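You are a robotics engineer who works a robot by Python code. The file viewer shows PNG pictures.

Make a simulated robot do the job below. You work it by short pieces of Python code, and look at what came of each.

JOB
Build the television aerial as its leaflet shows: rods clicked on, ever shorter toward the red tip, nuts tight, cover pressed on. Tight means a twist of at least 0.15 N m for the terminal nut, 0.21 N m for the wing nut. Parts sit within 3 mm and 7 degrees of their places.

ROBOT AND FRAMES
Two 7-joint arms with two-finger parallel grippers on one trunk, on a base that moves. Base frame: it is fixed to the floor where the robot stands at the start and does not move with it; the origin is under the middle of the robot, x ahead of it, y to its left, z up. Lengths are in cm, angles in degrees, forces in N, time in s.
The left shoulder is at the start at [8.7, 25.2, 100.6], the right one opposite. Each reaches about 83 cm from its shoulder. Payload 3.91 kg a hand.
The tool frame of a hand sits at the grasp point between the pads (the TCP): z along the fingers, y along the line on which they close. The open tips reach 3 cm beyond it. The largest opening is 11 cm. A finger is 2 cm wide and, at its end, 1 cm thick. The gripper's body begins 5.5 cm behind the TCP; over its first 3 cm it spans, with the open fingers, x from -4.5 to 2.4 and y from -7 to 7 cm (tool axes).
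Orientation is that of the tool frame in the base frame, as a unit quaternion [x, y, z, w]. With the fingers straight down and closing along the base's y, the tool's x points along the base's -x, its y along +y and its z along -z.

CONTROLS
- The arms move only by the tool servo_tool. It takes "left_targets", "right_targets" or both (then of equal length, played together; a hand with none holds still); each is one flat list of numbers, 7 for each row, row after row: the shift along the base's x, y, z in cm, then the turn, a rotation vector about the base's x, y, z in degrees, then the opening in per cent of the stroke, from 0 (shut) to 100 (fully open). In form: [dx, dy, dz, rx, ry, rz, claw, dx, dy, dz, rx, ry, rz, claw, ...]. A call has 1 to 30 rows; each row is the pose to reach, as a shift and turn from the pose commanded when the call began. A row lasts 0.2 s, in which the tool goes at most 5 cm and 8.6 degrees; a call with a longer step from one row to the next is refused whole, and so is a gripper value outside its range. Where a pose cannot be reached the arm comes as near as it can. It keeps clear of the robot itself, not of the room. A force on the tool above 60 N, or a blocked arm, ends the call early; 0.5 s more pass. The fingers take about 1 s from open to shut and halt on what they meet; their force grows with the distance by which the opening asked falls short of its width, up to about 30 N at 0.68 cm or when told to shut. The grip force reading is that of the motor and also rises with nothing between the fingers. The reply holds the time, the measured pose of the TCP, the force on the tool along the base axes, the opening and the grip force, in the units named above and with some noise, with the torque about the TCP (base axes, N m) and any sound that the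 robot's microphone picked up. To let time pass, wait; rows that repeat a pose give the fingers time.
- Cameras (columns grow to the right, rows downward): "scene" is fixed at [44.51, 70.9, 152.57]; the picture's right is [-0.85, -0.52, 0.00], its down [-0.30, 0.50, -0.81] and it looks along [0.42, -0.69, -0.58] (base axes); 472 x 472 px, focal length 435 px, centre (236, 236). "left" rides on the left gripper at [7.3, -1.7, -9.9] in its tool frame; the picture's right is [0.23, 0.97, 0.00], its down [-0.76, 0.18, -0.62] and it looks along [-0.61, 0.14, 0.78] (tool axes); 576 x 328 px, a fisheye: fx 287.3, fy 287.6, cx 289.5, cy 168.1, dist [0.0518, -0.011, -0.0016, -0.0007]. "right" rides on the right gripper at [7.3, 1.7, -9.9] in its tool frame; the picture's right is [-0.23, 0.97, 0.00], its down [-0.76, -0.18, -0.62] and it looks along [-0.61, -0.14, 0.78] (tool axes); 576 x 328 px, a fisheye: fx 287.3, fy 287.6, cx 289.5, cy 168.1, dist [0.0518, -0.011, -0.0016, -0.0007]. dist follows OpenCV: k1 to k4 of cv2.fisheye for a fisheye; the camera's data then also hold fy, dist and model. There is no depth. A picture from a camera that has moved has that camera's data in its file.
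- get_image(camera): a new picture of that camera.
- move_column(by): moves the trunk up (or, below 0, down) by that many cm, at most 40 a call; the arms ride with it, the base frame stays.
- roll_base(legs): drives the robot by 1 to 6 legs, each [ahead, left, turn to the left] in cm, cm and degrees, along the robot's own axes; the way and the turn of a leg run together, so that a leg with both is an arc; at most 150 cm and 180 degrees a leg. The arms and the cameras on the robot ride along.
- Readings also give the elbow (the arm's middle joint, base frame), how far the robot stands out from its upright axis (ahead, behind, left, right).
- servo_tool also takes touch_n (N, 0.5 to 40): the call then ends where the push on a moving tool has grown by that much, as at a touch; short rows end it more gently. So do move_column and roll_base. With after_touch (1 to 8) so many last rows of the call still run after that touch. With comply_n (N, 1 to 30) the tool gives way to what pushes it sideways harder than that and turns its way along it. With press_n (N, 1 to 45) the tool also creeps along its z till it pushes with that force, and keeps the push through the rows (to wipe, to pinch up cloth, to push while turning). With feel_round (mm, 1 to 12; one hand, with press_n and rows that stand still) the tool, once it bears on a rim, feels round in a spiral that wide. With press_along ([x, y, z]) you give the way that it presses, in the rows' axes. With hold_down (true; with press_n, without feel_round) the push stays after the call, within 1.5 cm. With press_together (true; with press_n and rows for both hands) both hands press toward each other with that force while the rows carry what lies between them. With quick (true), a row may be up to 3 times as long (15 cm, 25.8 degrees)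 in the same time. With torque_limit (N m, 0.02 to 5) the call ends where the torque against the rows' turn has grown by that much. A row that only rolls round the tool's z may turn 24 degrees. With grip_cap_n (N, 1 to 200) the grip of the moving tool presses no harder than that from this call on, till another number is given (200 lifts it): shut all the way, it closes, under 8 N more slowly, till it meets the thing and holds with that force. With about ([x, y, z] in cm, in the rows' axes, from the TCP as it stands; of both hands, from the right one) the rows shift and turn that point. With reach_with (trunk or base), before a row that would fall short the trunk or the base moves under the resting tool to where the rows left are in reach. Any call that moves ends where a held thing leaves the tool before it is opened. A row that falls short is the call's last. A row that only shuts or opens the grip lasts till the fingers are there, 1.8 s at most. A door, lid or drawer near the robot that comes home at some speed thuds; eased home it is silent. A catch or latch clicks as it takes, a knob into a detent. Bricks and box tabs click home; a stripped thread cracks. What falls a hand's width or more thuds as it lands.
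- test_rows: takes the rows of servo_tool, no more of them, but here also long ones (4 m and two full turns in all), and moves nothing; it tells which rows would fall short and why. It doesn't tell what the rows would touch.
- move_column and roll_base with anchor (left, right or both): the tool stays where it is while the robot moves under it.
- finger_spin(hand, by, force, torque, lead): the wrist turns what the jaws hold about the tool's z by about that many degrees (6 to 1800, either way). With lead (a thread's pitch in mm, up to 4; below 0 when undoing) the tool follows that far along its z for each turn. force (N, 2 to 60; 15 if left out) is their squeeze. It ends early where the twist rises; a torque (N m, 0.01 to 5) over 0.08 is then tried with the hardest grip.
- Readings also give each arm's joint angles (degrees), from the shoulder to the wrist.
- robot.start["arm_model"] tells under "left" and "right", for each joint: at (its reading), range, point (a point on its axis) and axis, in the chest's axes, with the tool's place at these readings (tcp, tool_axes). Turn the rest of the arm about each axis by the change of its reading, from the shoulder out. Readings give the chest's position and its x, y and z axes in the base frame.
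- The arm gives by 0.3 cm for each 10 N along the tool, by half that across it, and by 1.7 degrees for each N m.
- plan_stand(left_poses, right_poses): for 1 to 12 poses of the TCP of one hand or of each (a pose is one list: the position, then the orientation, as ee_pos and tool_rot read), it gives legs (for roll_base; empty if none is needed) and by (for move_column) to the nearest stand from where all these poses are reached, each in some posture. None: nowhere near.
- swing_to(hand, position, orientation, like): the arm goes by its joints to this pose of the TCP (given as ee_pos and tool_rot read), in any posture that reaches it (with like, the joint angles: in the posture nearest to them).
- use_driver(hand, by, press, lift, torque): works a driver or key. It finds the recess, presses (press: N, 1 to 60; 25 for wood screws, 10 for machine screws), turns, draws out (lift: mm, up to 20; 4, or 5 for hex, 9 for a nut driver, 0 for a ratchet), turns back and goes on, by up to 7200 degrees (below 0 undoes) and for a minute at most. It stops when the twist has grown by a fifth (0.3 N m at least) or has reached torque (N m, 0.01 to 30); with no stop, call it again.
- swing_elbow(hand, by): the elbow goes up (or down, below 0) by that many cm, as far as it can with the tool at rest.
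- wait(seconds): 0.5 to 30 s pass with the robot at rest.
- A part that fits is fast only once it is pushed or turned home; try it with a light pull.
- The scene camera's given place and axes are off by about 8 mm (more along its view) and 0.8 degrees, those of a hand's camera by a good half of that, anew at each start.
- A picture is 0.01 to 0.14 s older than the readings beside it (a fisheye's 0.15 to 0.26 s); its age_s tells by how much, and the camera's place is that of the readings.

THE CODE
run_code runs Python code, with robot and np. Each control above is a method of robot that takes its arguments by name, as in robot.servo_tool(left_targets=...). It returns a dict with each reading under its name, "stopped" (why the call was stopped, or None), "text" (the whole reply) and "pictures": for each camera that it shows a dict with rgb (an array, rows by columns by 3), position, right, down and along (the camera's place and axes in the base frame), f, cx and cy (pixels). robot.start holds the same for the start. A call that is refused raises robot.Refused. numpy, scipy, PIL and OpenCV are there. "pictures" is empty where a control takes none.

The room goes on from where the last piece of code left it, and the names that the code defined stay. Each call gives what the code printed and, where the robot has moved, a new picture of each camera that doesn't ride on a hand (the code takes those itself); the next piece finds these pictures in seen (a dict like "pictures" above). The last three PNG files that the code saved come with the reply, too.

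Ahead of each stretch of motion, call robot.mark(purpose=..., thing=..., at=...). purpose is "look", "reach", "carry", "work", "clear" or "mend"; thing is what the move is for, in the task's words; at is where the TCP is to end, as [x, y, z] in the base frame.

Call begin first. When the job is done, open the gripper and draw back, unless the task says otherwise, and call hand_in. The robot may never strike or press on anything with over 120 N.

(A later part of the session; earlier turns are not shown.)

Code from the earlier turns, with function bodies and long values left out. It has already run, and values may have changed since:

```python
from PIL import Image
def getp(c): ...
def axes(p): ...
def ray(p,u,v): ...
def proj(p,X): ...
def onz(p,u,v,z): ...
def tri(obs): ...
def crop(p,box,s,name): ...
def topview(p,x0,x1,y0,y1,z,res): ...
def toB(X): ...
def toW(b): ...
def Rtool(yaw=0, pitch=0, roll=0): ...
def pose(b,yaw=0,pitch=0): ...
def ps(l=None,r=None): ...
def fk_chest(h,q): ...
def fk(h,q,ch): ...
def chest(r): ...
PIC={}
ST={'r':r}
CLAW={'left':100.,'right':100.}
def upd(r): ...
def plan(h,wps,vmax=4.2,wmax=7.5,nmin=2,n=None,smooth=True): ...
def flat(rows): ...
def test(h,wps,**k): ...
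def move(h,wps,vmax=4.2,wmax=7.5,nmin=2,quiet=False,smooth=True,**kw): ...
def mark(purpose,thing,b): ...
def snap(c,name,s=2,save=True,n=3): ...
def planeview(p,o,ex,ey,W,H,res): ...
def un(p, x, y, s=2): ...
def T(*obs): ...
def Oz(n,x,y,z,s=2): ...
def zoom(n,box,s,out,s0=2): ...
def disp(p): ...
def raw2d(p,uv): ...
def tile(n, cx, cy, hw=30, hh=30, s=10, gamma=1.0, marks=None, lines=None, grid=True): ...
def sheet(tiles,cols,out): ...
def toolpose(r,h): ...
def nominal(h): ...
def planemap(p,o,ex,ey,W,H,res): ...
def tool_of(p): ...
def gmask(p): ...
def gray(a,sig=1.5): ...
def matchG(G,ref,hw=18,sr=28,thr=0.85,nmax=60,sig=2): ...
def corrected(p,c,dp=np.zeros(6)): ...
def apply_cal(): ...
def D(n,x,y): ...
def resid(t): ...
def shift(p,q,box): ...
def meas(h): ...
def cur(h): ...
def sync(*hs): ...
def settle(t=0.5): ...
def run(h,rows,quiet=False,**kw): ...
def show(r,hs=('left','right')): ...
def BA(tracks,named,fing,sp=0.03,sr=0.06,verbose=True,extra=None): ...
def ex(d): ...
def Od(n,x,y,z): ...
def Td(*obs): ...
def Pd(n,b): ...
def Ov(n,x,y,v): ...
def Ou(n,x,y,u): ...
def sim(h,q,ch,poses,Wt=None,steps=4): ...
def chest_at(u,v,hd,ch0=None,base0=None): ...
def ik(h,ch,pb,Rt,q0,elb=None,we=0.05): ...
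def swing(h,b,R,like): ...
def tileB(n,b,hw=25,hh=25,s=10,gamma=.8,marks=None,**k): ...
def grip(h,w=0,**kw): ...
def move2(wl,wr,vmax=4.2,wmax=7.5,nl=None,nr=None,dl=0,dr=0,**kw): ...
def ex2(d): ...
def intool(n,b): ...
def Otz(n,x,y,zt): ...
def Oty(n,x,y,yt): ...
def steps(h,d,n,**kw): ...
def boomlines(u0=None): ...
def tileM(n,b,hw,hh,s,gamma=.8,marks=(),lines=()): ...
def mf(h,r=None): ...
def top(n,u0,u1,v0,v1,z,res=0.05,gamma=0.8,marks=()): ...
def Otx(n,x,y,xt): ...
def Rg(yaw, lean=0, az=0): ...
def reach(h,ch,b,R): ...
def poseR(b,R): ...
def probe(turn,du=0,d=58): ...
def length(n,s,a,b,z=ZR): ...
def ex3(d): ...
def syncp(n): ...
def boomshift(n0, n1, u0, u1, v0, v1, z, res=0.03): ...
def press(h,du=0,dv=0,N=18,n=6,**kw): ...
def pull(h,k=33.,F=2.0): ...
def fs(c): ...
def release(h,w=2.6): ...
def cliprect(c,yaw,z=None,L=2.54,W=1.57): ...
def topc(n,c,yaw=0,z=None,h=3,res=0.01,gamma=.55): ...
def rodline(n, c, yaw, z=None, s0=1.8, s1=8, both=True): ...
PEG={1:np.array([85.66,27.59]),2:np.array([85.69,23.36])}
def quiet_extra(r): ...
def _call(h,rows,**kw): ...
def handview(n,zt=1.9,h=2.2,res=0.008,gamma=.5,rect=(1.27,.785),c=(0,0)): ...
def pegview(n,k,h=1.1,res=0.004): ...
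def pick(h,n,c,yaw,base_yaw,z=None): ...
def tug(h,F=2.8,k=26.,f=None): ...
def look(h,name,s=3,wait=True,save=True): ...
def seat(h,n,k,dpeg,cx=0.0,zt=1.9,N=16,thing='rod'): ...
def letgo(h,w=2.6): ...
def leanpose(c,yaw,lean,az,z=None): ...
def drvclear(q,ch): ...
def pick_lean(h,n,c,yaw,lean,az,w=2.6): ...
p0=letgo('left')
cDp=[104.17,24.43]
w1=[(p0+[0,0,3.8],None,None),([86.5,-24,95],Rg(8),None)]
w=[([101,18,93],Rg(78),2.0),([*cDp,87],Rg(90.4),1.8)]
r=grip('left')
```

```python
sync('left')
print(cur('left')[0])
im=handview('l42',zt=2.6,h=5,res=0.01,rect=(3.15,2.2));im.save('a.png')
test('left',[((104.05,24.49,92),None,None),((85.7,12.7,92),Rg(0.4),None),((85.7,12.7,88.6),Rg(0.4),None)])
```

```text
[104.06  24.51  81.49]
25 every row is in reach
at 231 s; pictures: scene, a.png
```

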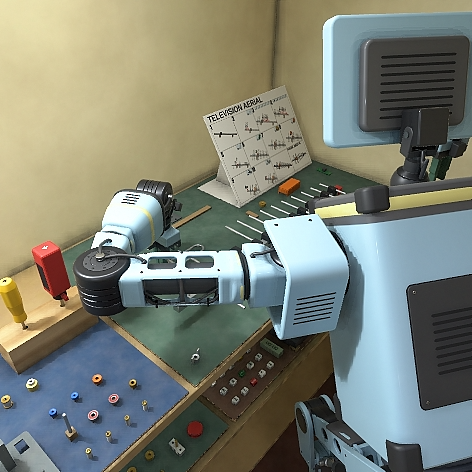

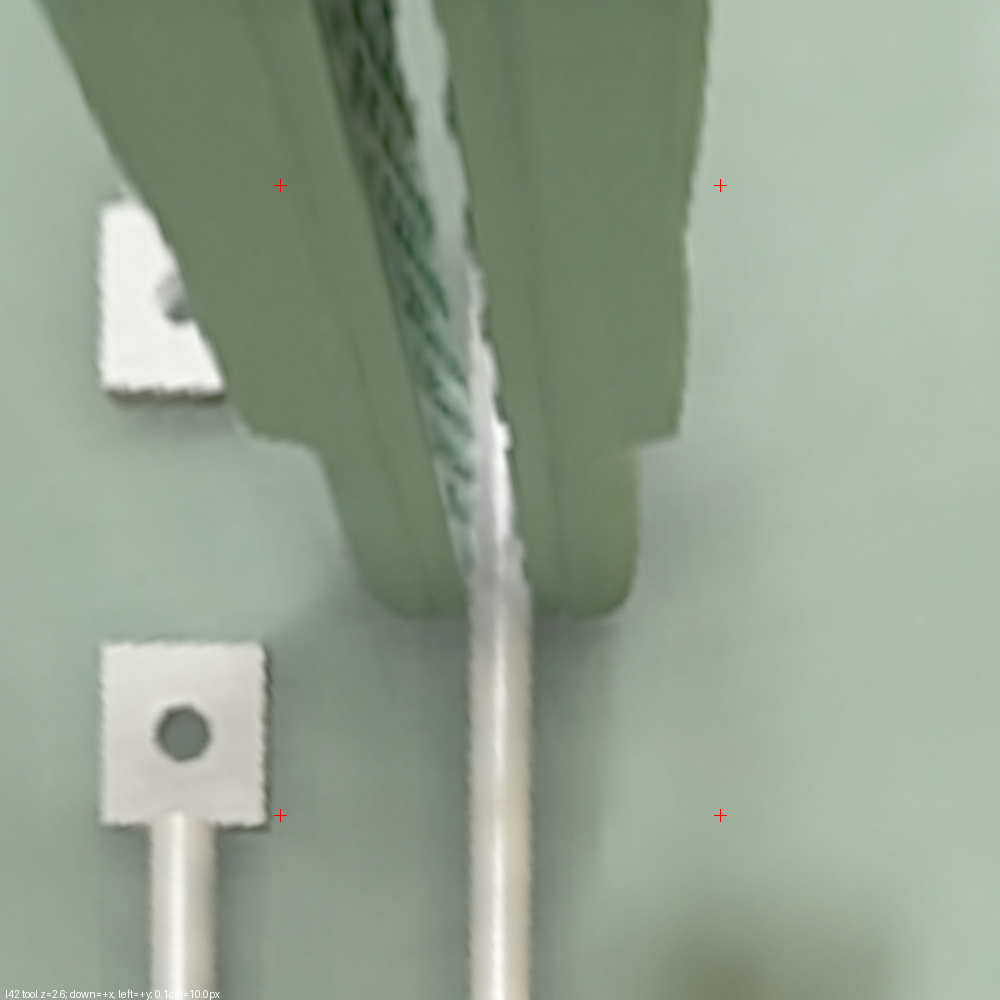

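```python
mark('carry','dipole',(85.87,12.72,88.6))
r=move('left',[((104.05,24.49,86),None,None),((103.6,24.3,92.5),Rg(86),None),((94,18,94),Rg(42),None),((85.87,12.72,92.6),Rg(0.4),None),((85.87,12.72,90.9),Rg(0.4),None)],vmax=4.0)
look('left','l43')
handview('l43',zt=2.6,h=5,res=0.01,rect=(2.18,3.17),c=(0.145,0)).save('a.png')
```

```text
t 235.1 stopped None base [43.56, 2.78, -44.3] out [54.2, 31.9, 61.6, 60.7]
left B [86.11 12.64 91.23] z [-0.002, -0.0, -1.0] y [-0.004, 1.0, -0.0] F [-0.56 -0.3  -0.2 ] M [-0.01 -0.03  0.  ] w 0.46 g 29.5 q [135.7, 69.1, -81.2, 140.4, -72.7, 98.8, -72.2] elb [ 92.24  42.26 104.71]
l43 tool [86.06 12.69 91.23] pic-read [-0.11  0.08 -0.03]
at 236 s; pictures: scene, l43.png, a.png
```

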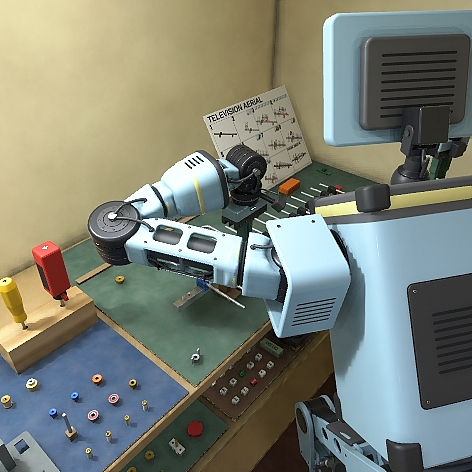

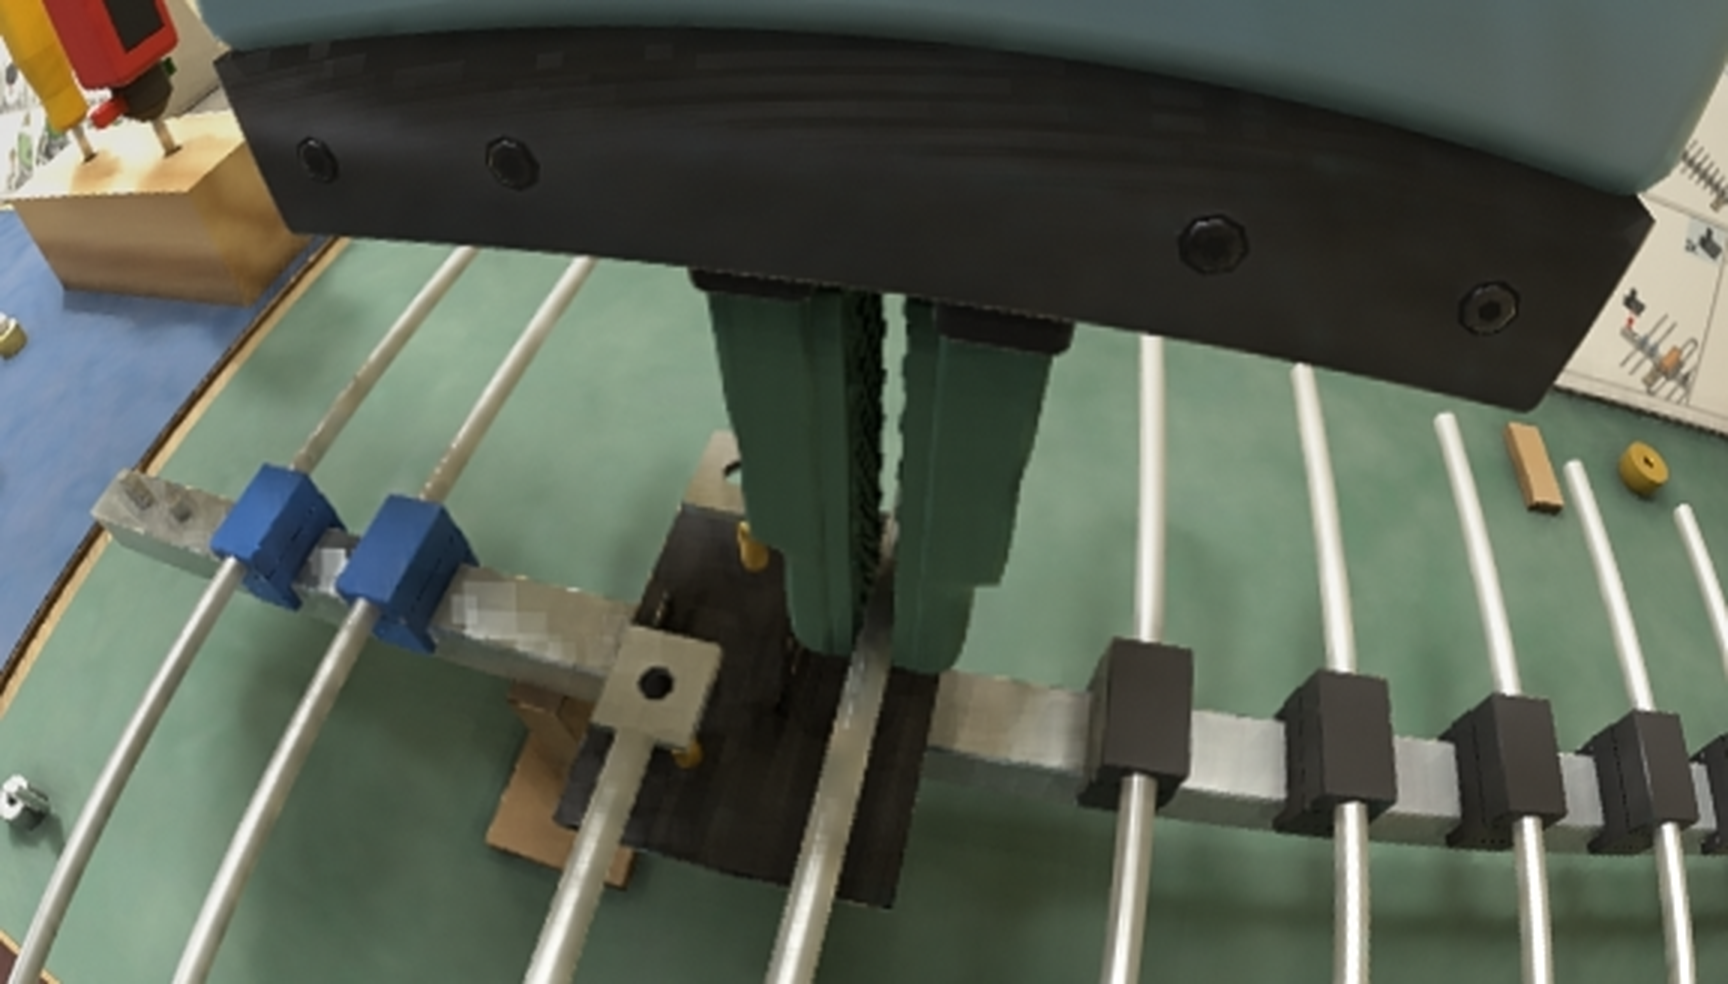

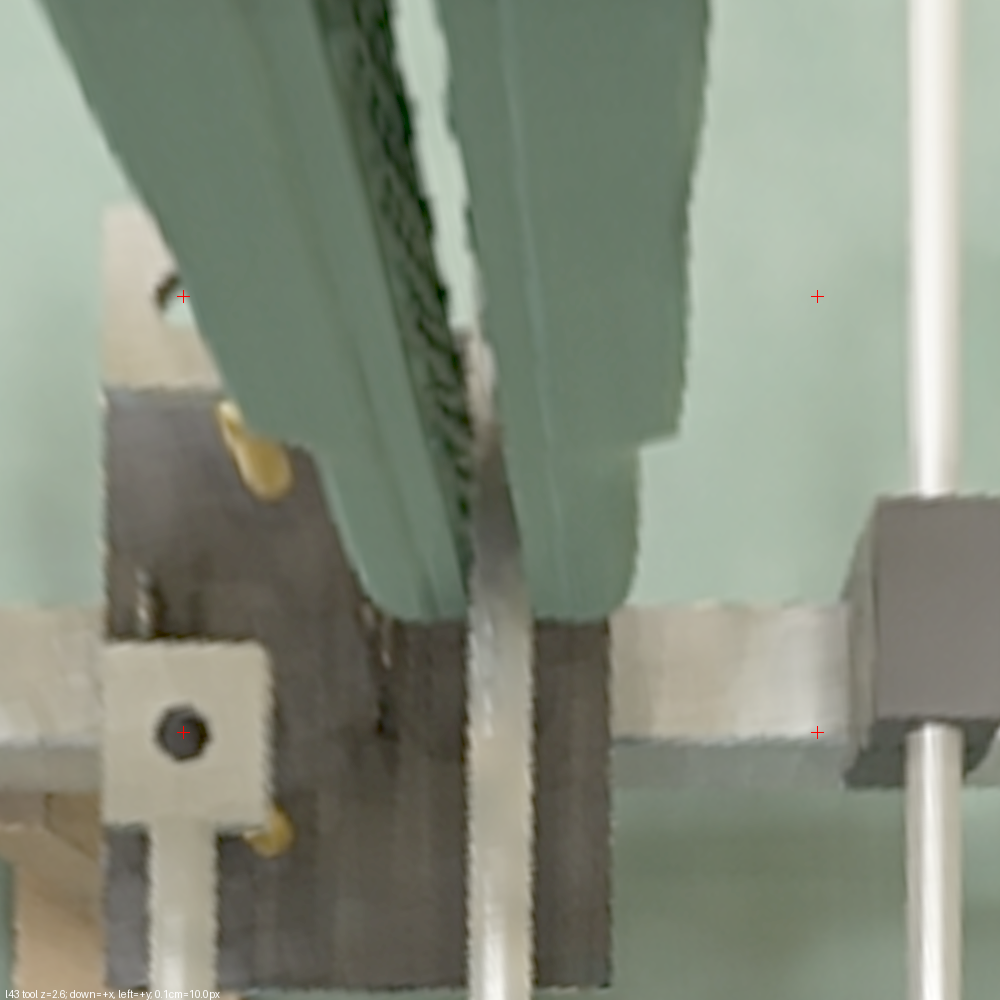

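```python
a=handview('l43',zt=5.53,h=5,res=0.01,rect=(2.18,3.17),c=(0.145,0),gamma=.6)
b=handview('l43',zt=4.03,h=5,res=0.01,rect=(2.18,3.17),c=(0.145,0),gamma=.6)
sheet([a.crop((0,100,600,900)),b.crop((0,100,600,900))],2,'a.png')
Image.open('a.png').resize((1800,1200),Image.BICUBIC).save('a.png')
```

```text
at 236 s; pictures: a.png
```

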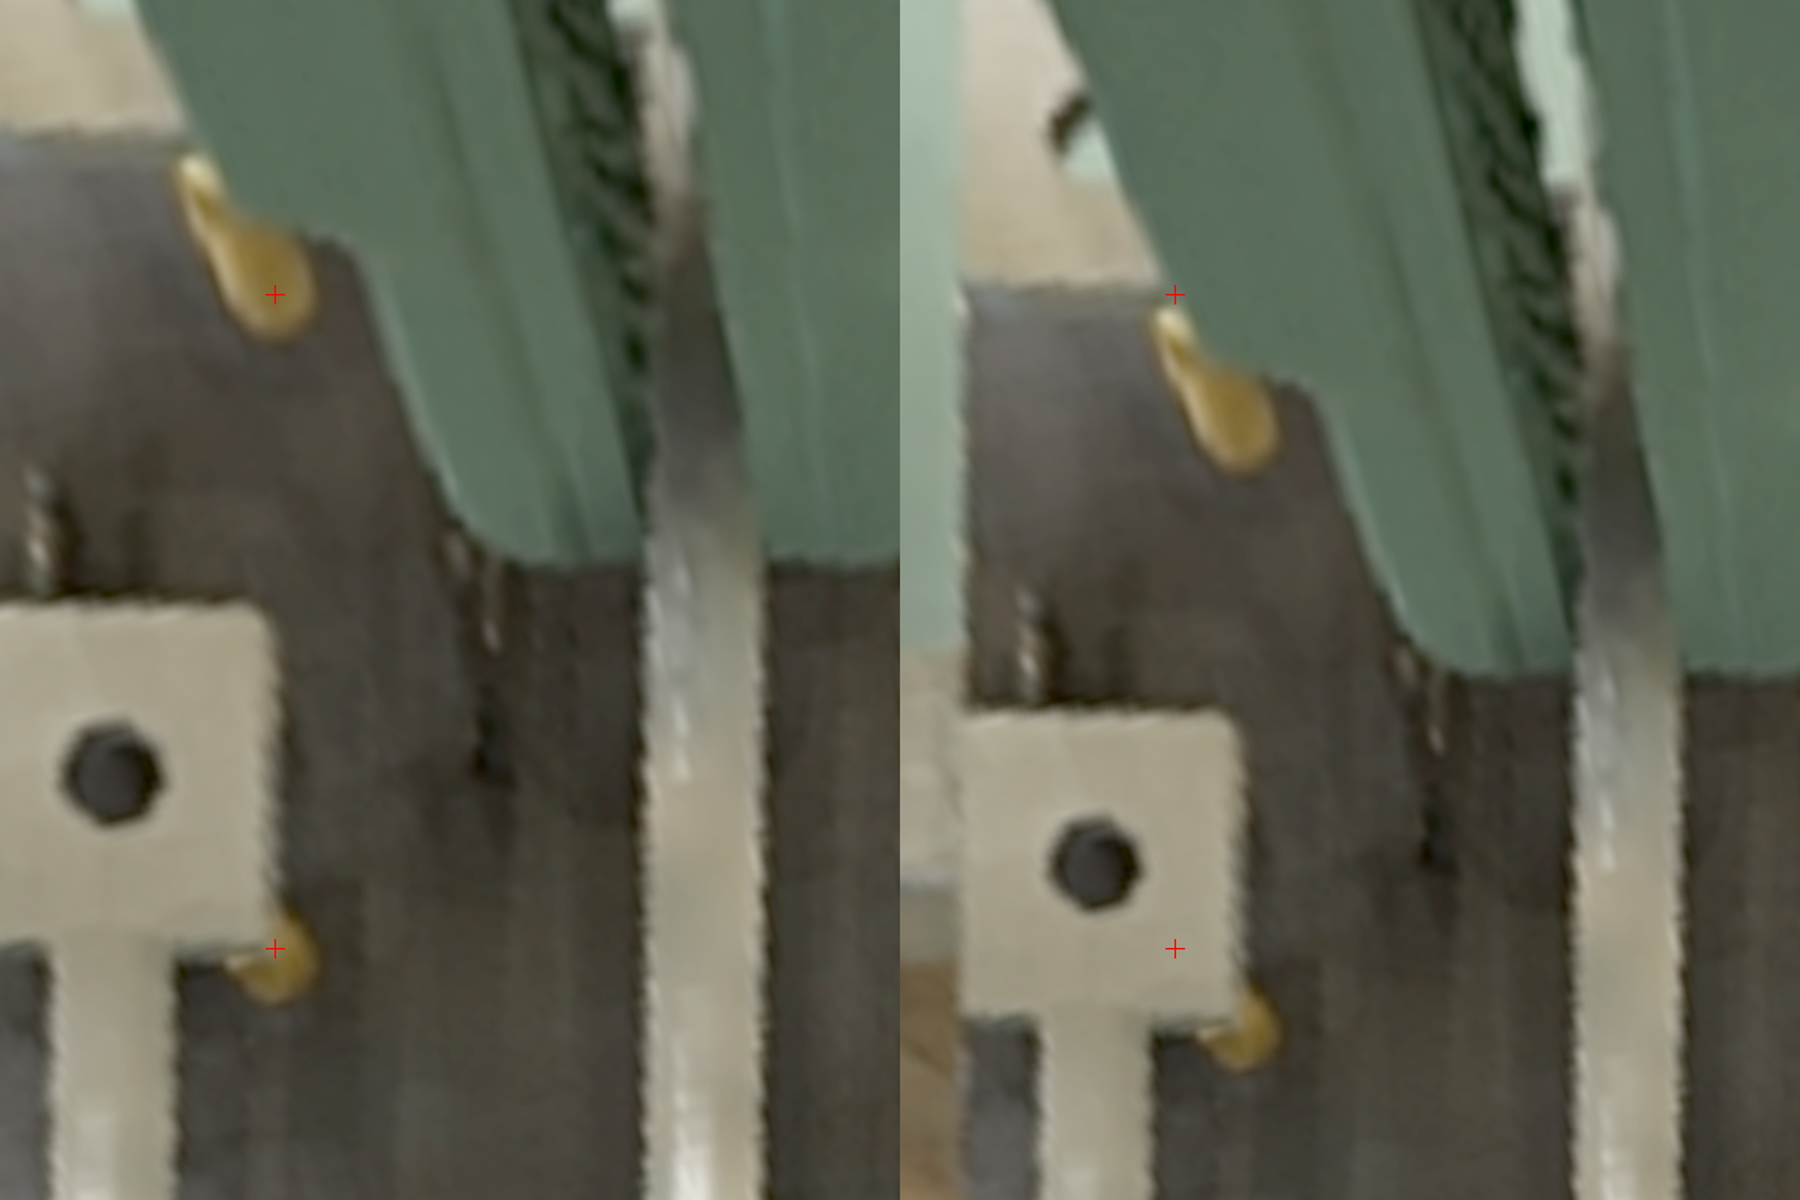

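```python
p=cur('left')[0]
r=move('left',[(p+[-0.04,0.03,-1.35],None,None)],vmax=0.6,touch_n=3)
look('left','l44')
z=toB(tool_of(PIC['l44'])[0])[2]
a=handview('l44',zt=z-85.7,h=5,res=0.01,rect=(2.18,3.17),c=(0.145,0),gamma=.6)
b=handview('l44',zt=2.6,h=5,res=0.01,rect=(2.18,3.17),c=(0.145,0),gamma=.6)
sheet([a.crop((0,100,600,900)),b.crop((0,100,600,900))],2,'a.png')
Image.open('a.png').resize((1800,1200),Image.BICUBIC).save('a.png')
```

```text
t 236.8 stopped None base [43.56, 2.78, -44.3] out [54.2, 31.9, 61.6, 60.7]
left B [86.06 12.82 89.97] z [-0.002, -0.0, -1.0] y [-0.004, 1.0, -0.0] F [-0.35 -1.48  2.3 ] M [ 0.07 -0.01 -0.01] w 0.46 g 30.1 q [133.8, 69.5, -82.1, 141.1, -75.2, 97.7, -72.2] elb [ 92.23  42.72 103.95]
l44 tool [86.03 12.75 89.91] pic-read [-0.07 -0.13 -0.02]
at 237 s; pictures: scene, l44.png, a.png
```

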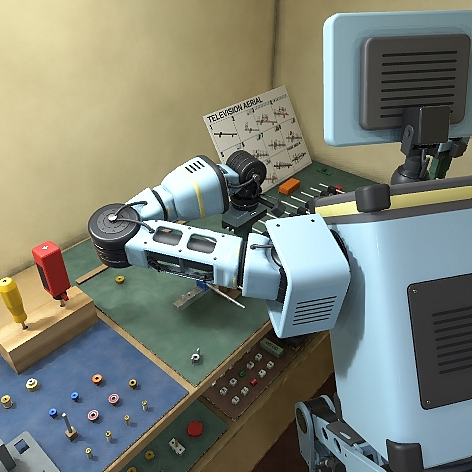

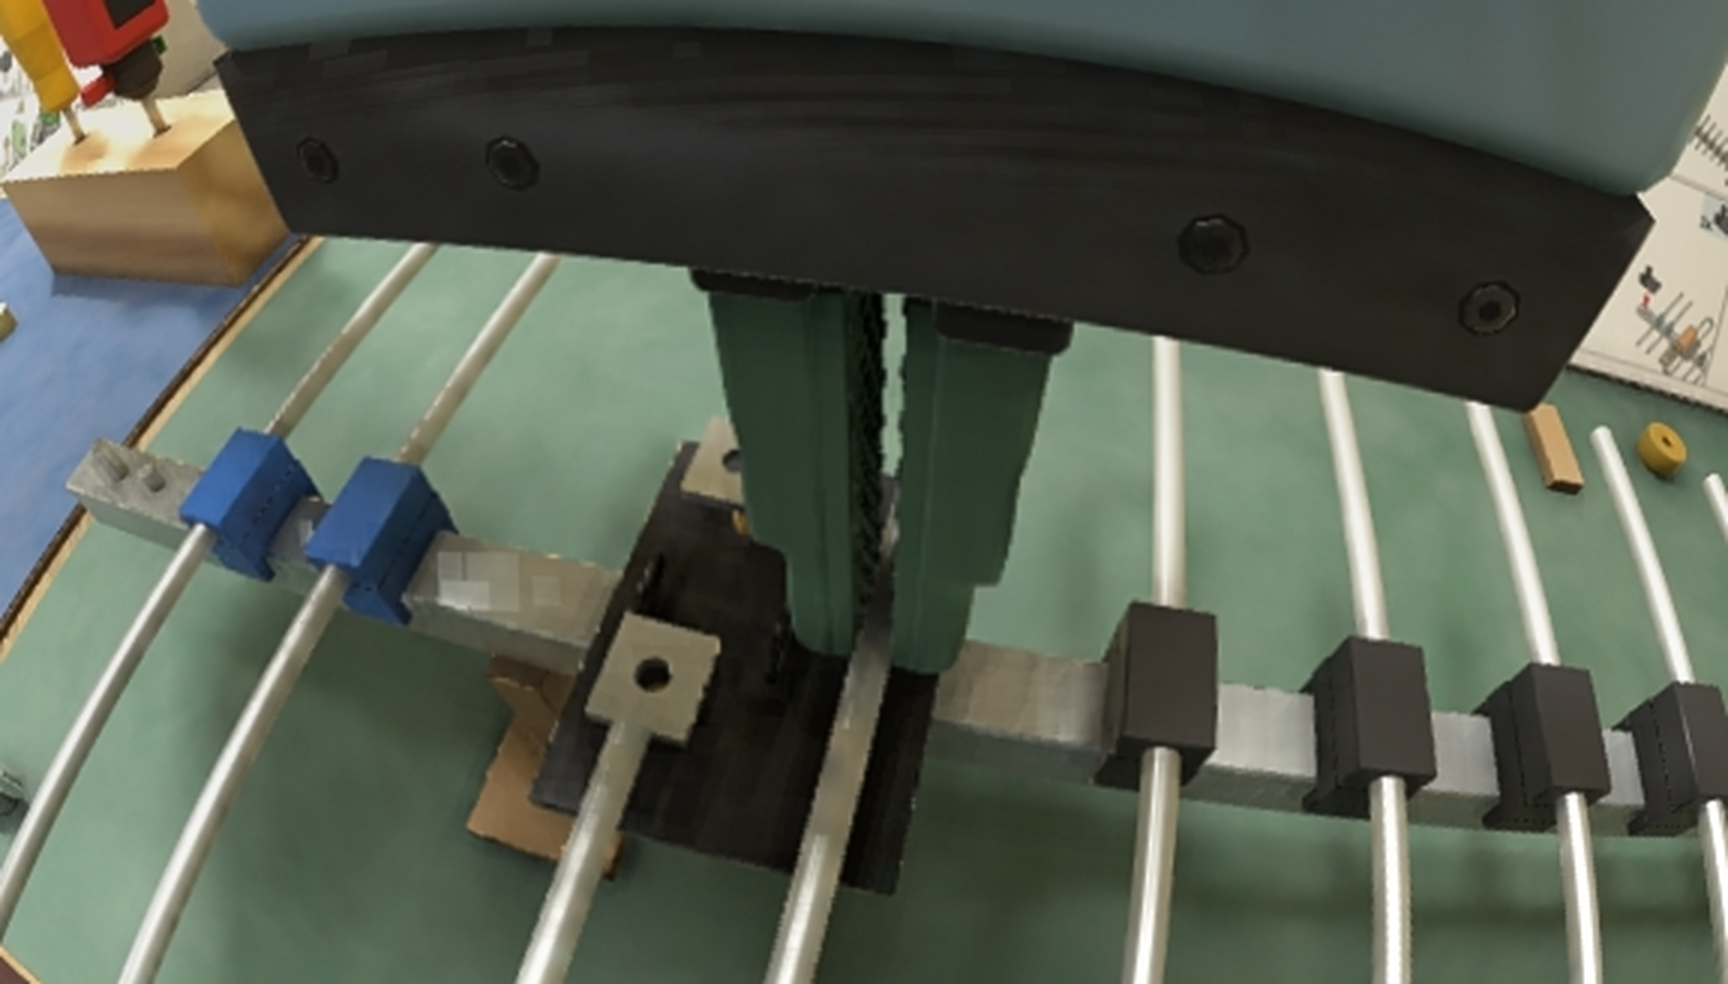

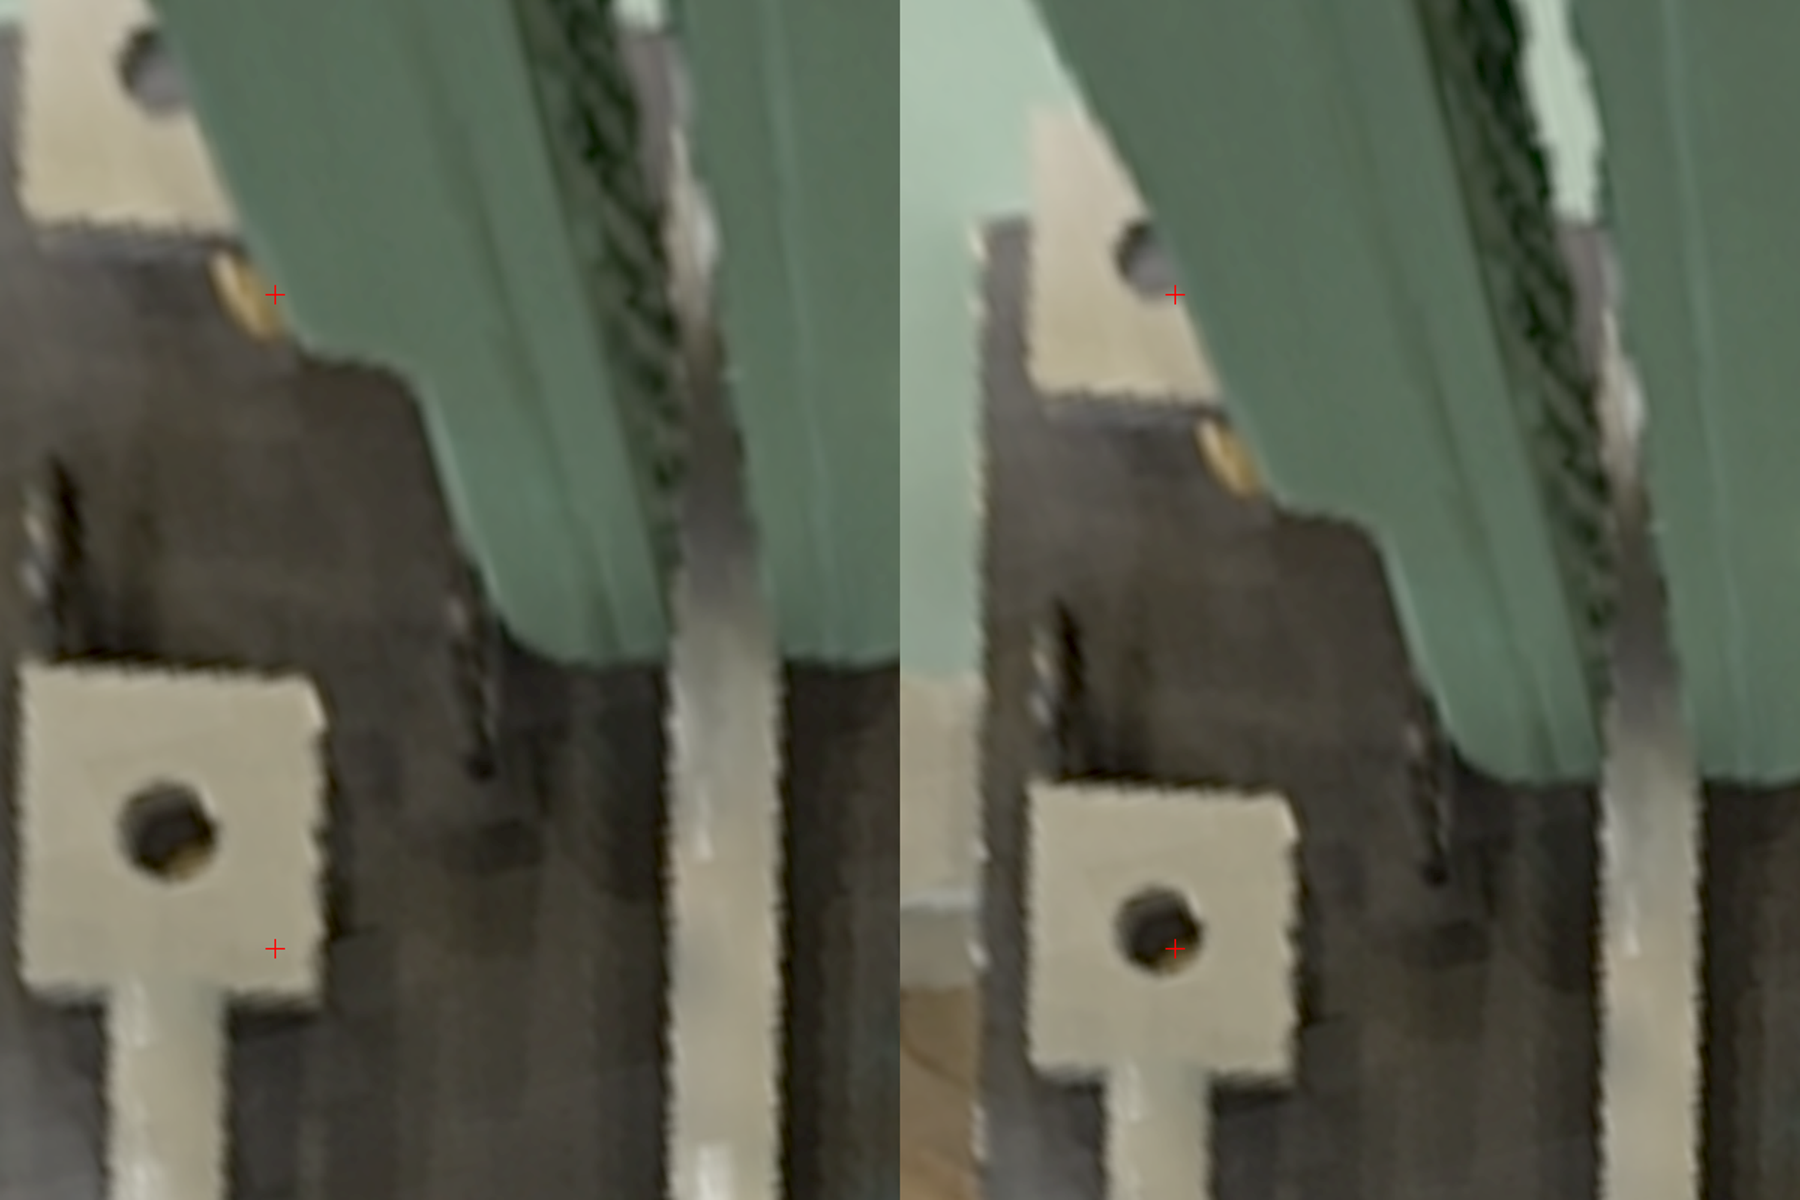

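```python
p=cur('left')[0]
r=move('left',[(p+[-0.13,-0.10,0],None,None),(p+[-0.13,-0.10,-0.3],None,None)],vmax=0.25,touch_n=4,smooth=False)
look('left','l45');print(mf('left'))
def dipv(n):
    z=toB(tool_of(PIC[n])[0])[2]
    a=handview(n,zt=z-85.85,h=5,res=0.01,rect=(2.18,3.17),c=(0.145,0),gamma=.6)
    b=handview(n,zt=2.6,h=5,res=0.01,rect=(2.18,3.17),c=(0.145,0),gamma=.6)
    sheet([a.crop((0,100,600,900)),b.crop((0,100,600,900))],2,'a.png')
    Image.open('a.png').resize((1500,1000),Image.BICUBIC).save('a.png')
dipv('l45')
```

```text
t 238.4 stopped None base [43.56, 2.78, -44.3] out [54.2, 31.9, 61.6, 60.7]
left B [85.75 12.74 89.4 ] z [-0.002, -0.0, -1.0] y [-0.004, 1.0, -0.0] F [ 0.69  0.12 -0.4 ] M [0.02 0.   0.01] w 0.46 g 30.2 q [133.3, 69.3, -82.2, 141.8, -75.8, 97.2, -71.6] elb [ 92.45  42.42 104.  ]
l45 tool [85.79 12.67 89.39] pic-read [ 0.06 -0.14  0.01]
[ 0.07 -0.49 -0.54]
at 239 s; pictures: scene, l45.png, a.png
```

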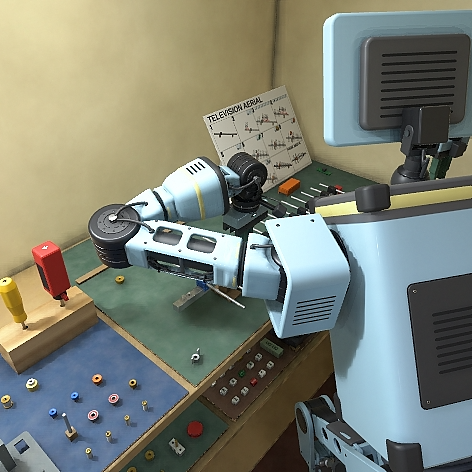

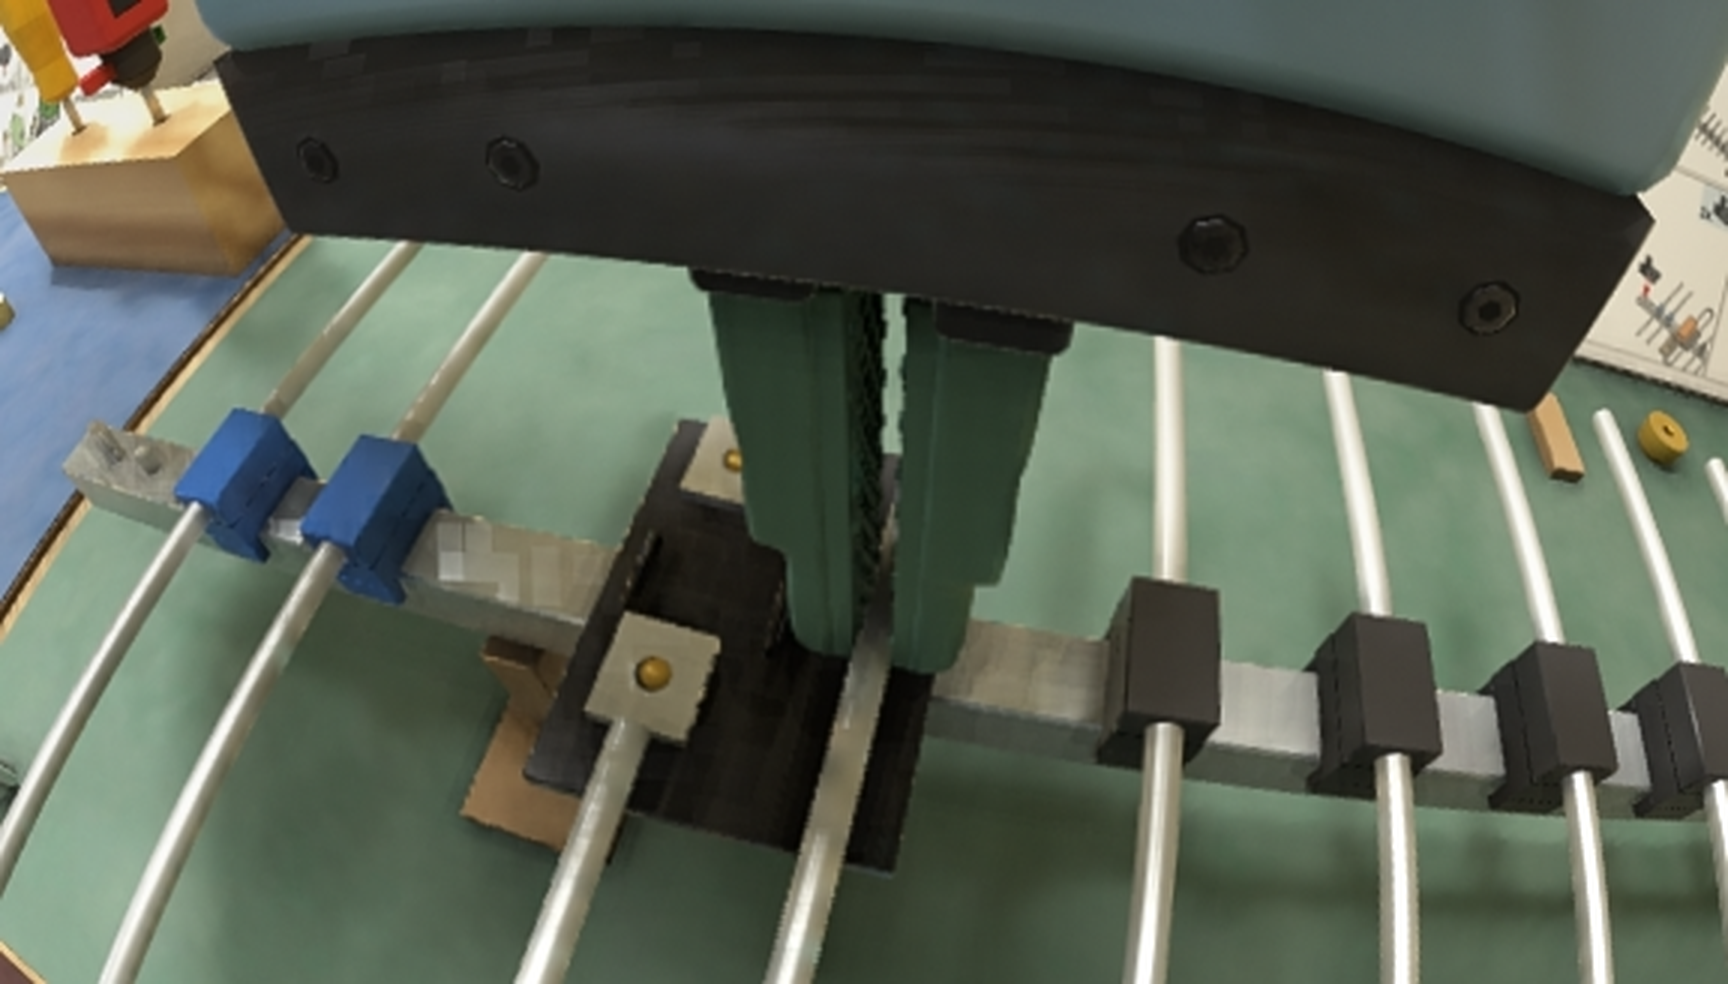

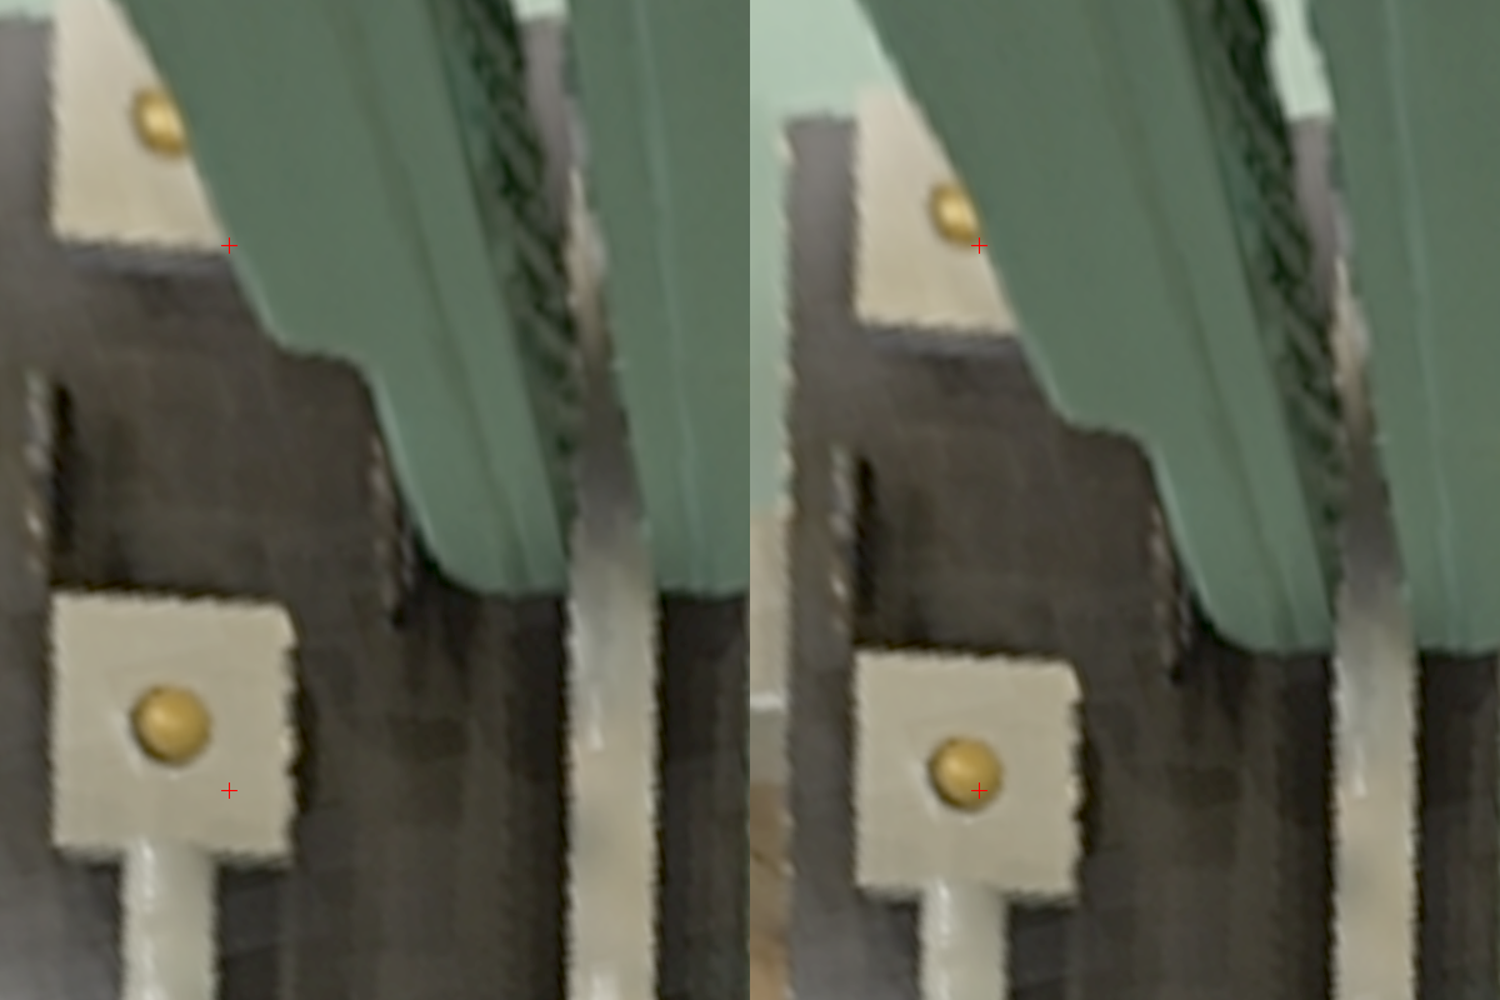

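```python
r=steps('left',[0,0,-1.1],7,touch_n=3)
look('left','l46',save=True);print(mf('left'));dipv('l46')
```

```text
>> ["stopped in row 7 (left hand): the force on the tool changed by as much as was asked; the commanded pose now lies on the row's line, as far along as the tool got"]
t 240.8 stopped stopped in row 7 (left hand): the force on the tool changed by as much as was asked; the commanded pose now lies on the row's line, as far along as the tool got base [43.56, 2.78, -44.3] out [54.2, 31.9, 61.6, 60.7]
left B [85.79 12.66 88.79] z [-0.002, -0.0, -1.0] y [-0.004, 1.0, -0.0] F [ 0.12 -0.08  0.  ] M [ 0.01 -0.04  0.01] w 0.46 g 30.1 q [132.1, 69.5, -82.6, 142.0, -77.2, 96.6, -71.7] elb [ 92.52  42.6  103.52]
l46 tool [85.78 12.6  88.81] pic-read [-0.01 -0.12  0.05]
[0.59 0.19 0.36]
at 241 s; pictures: scene, l46.png, a.png
```

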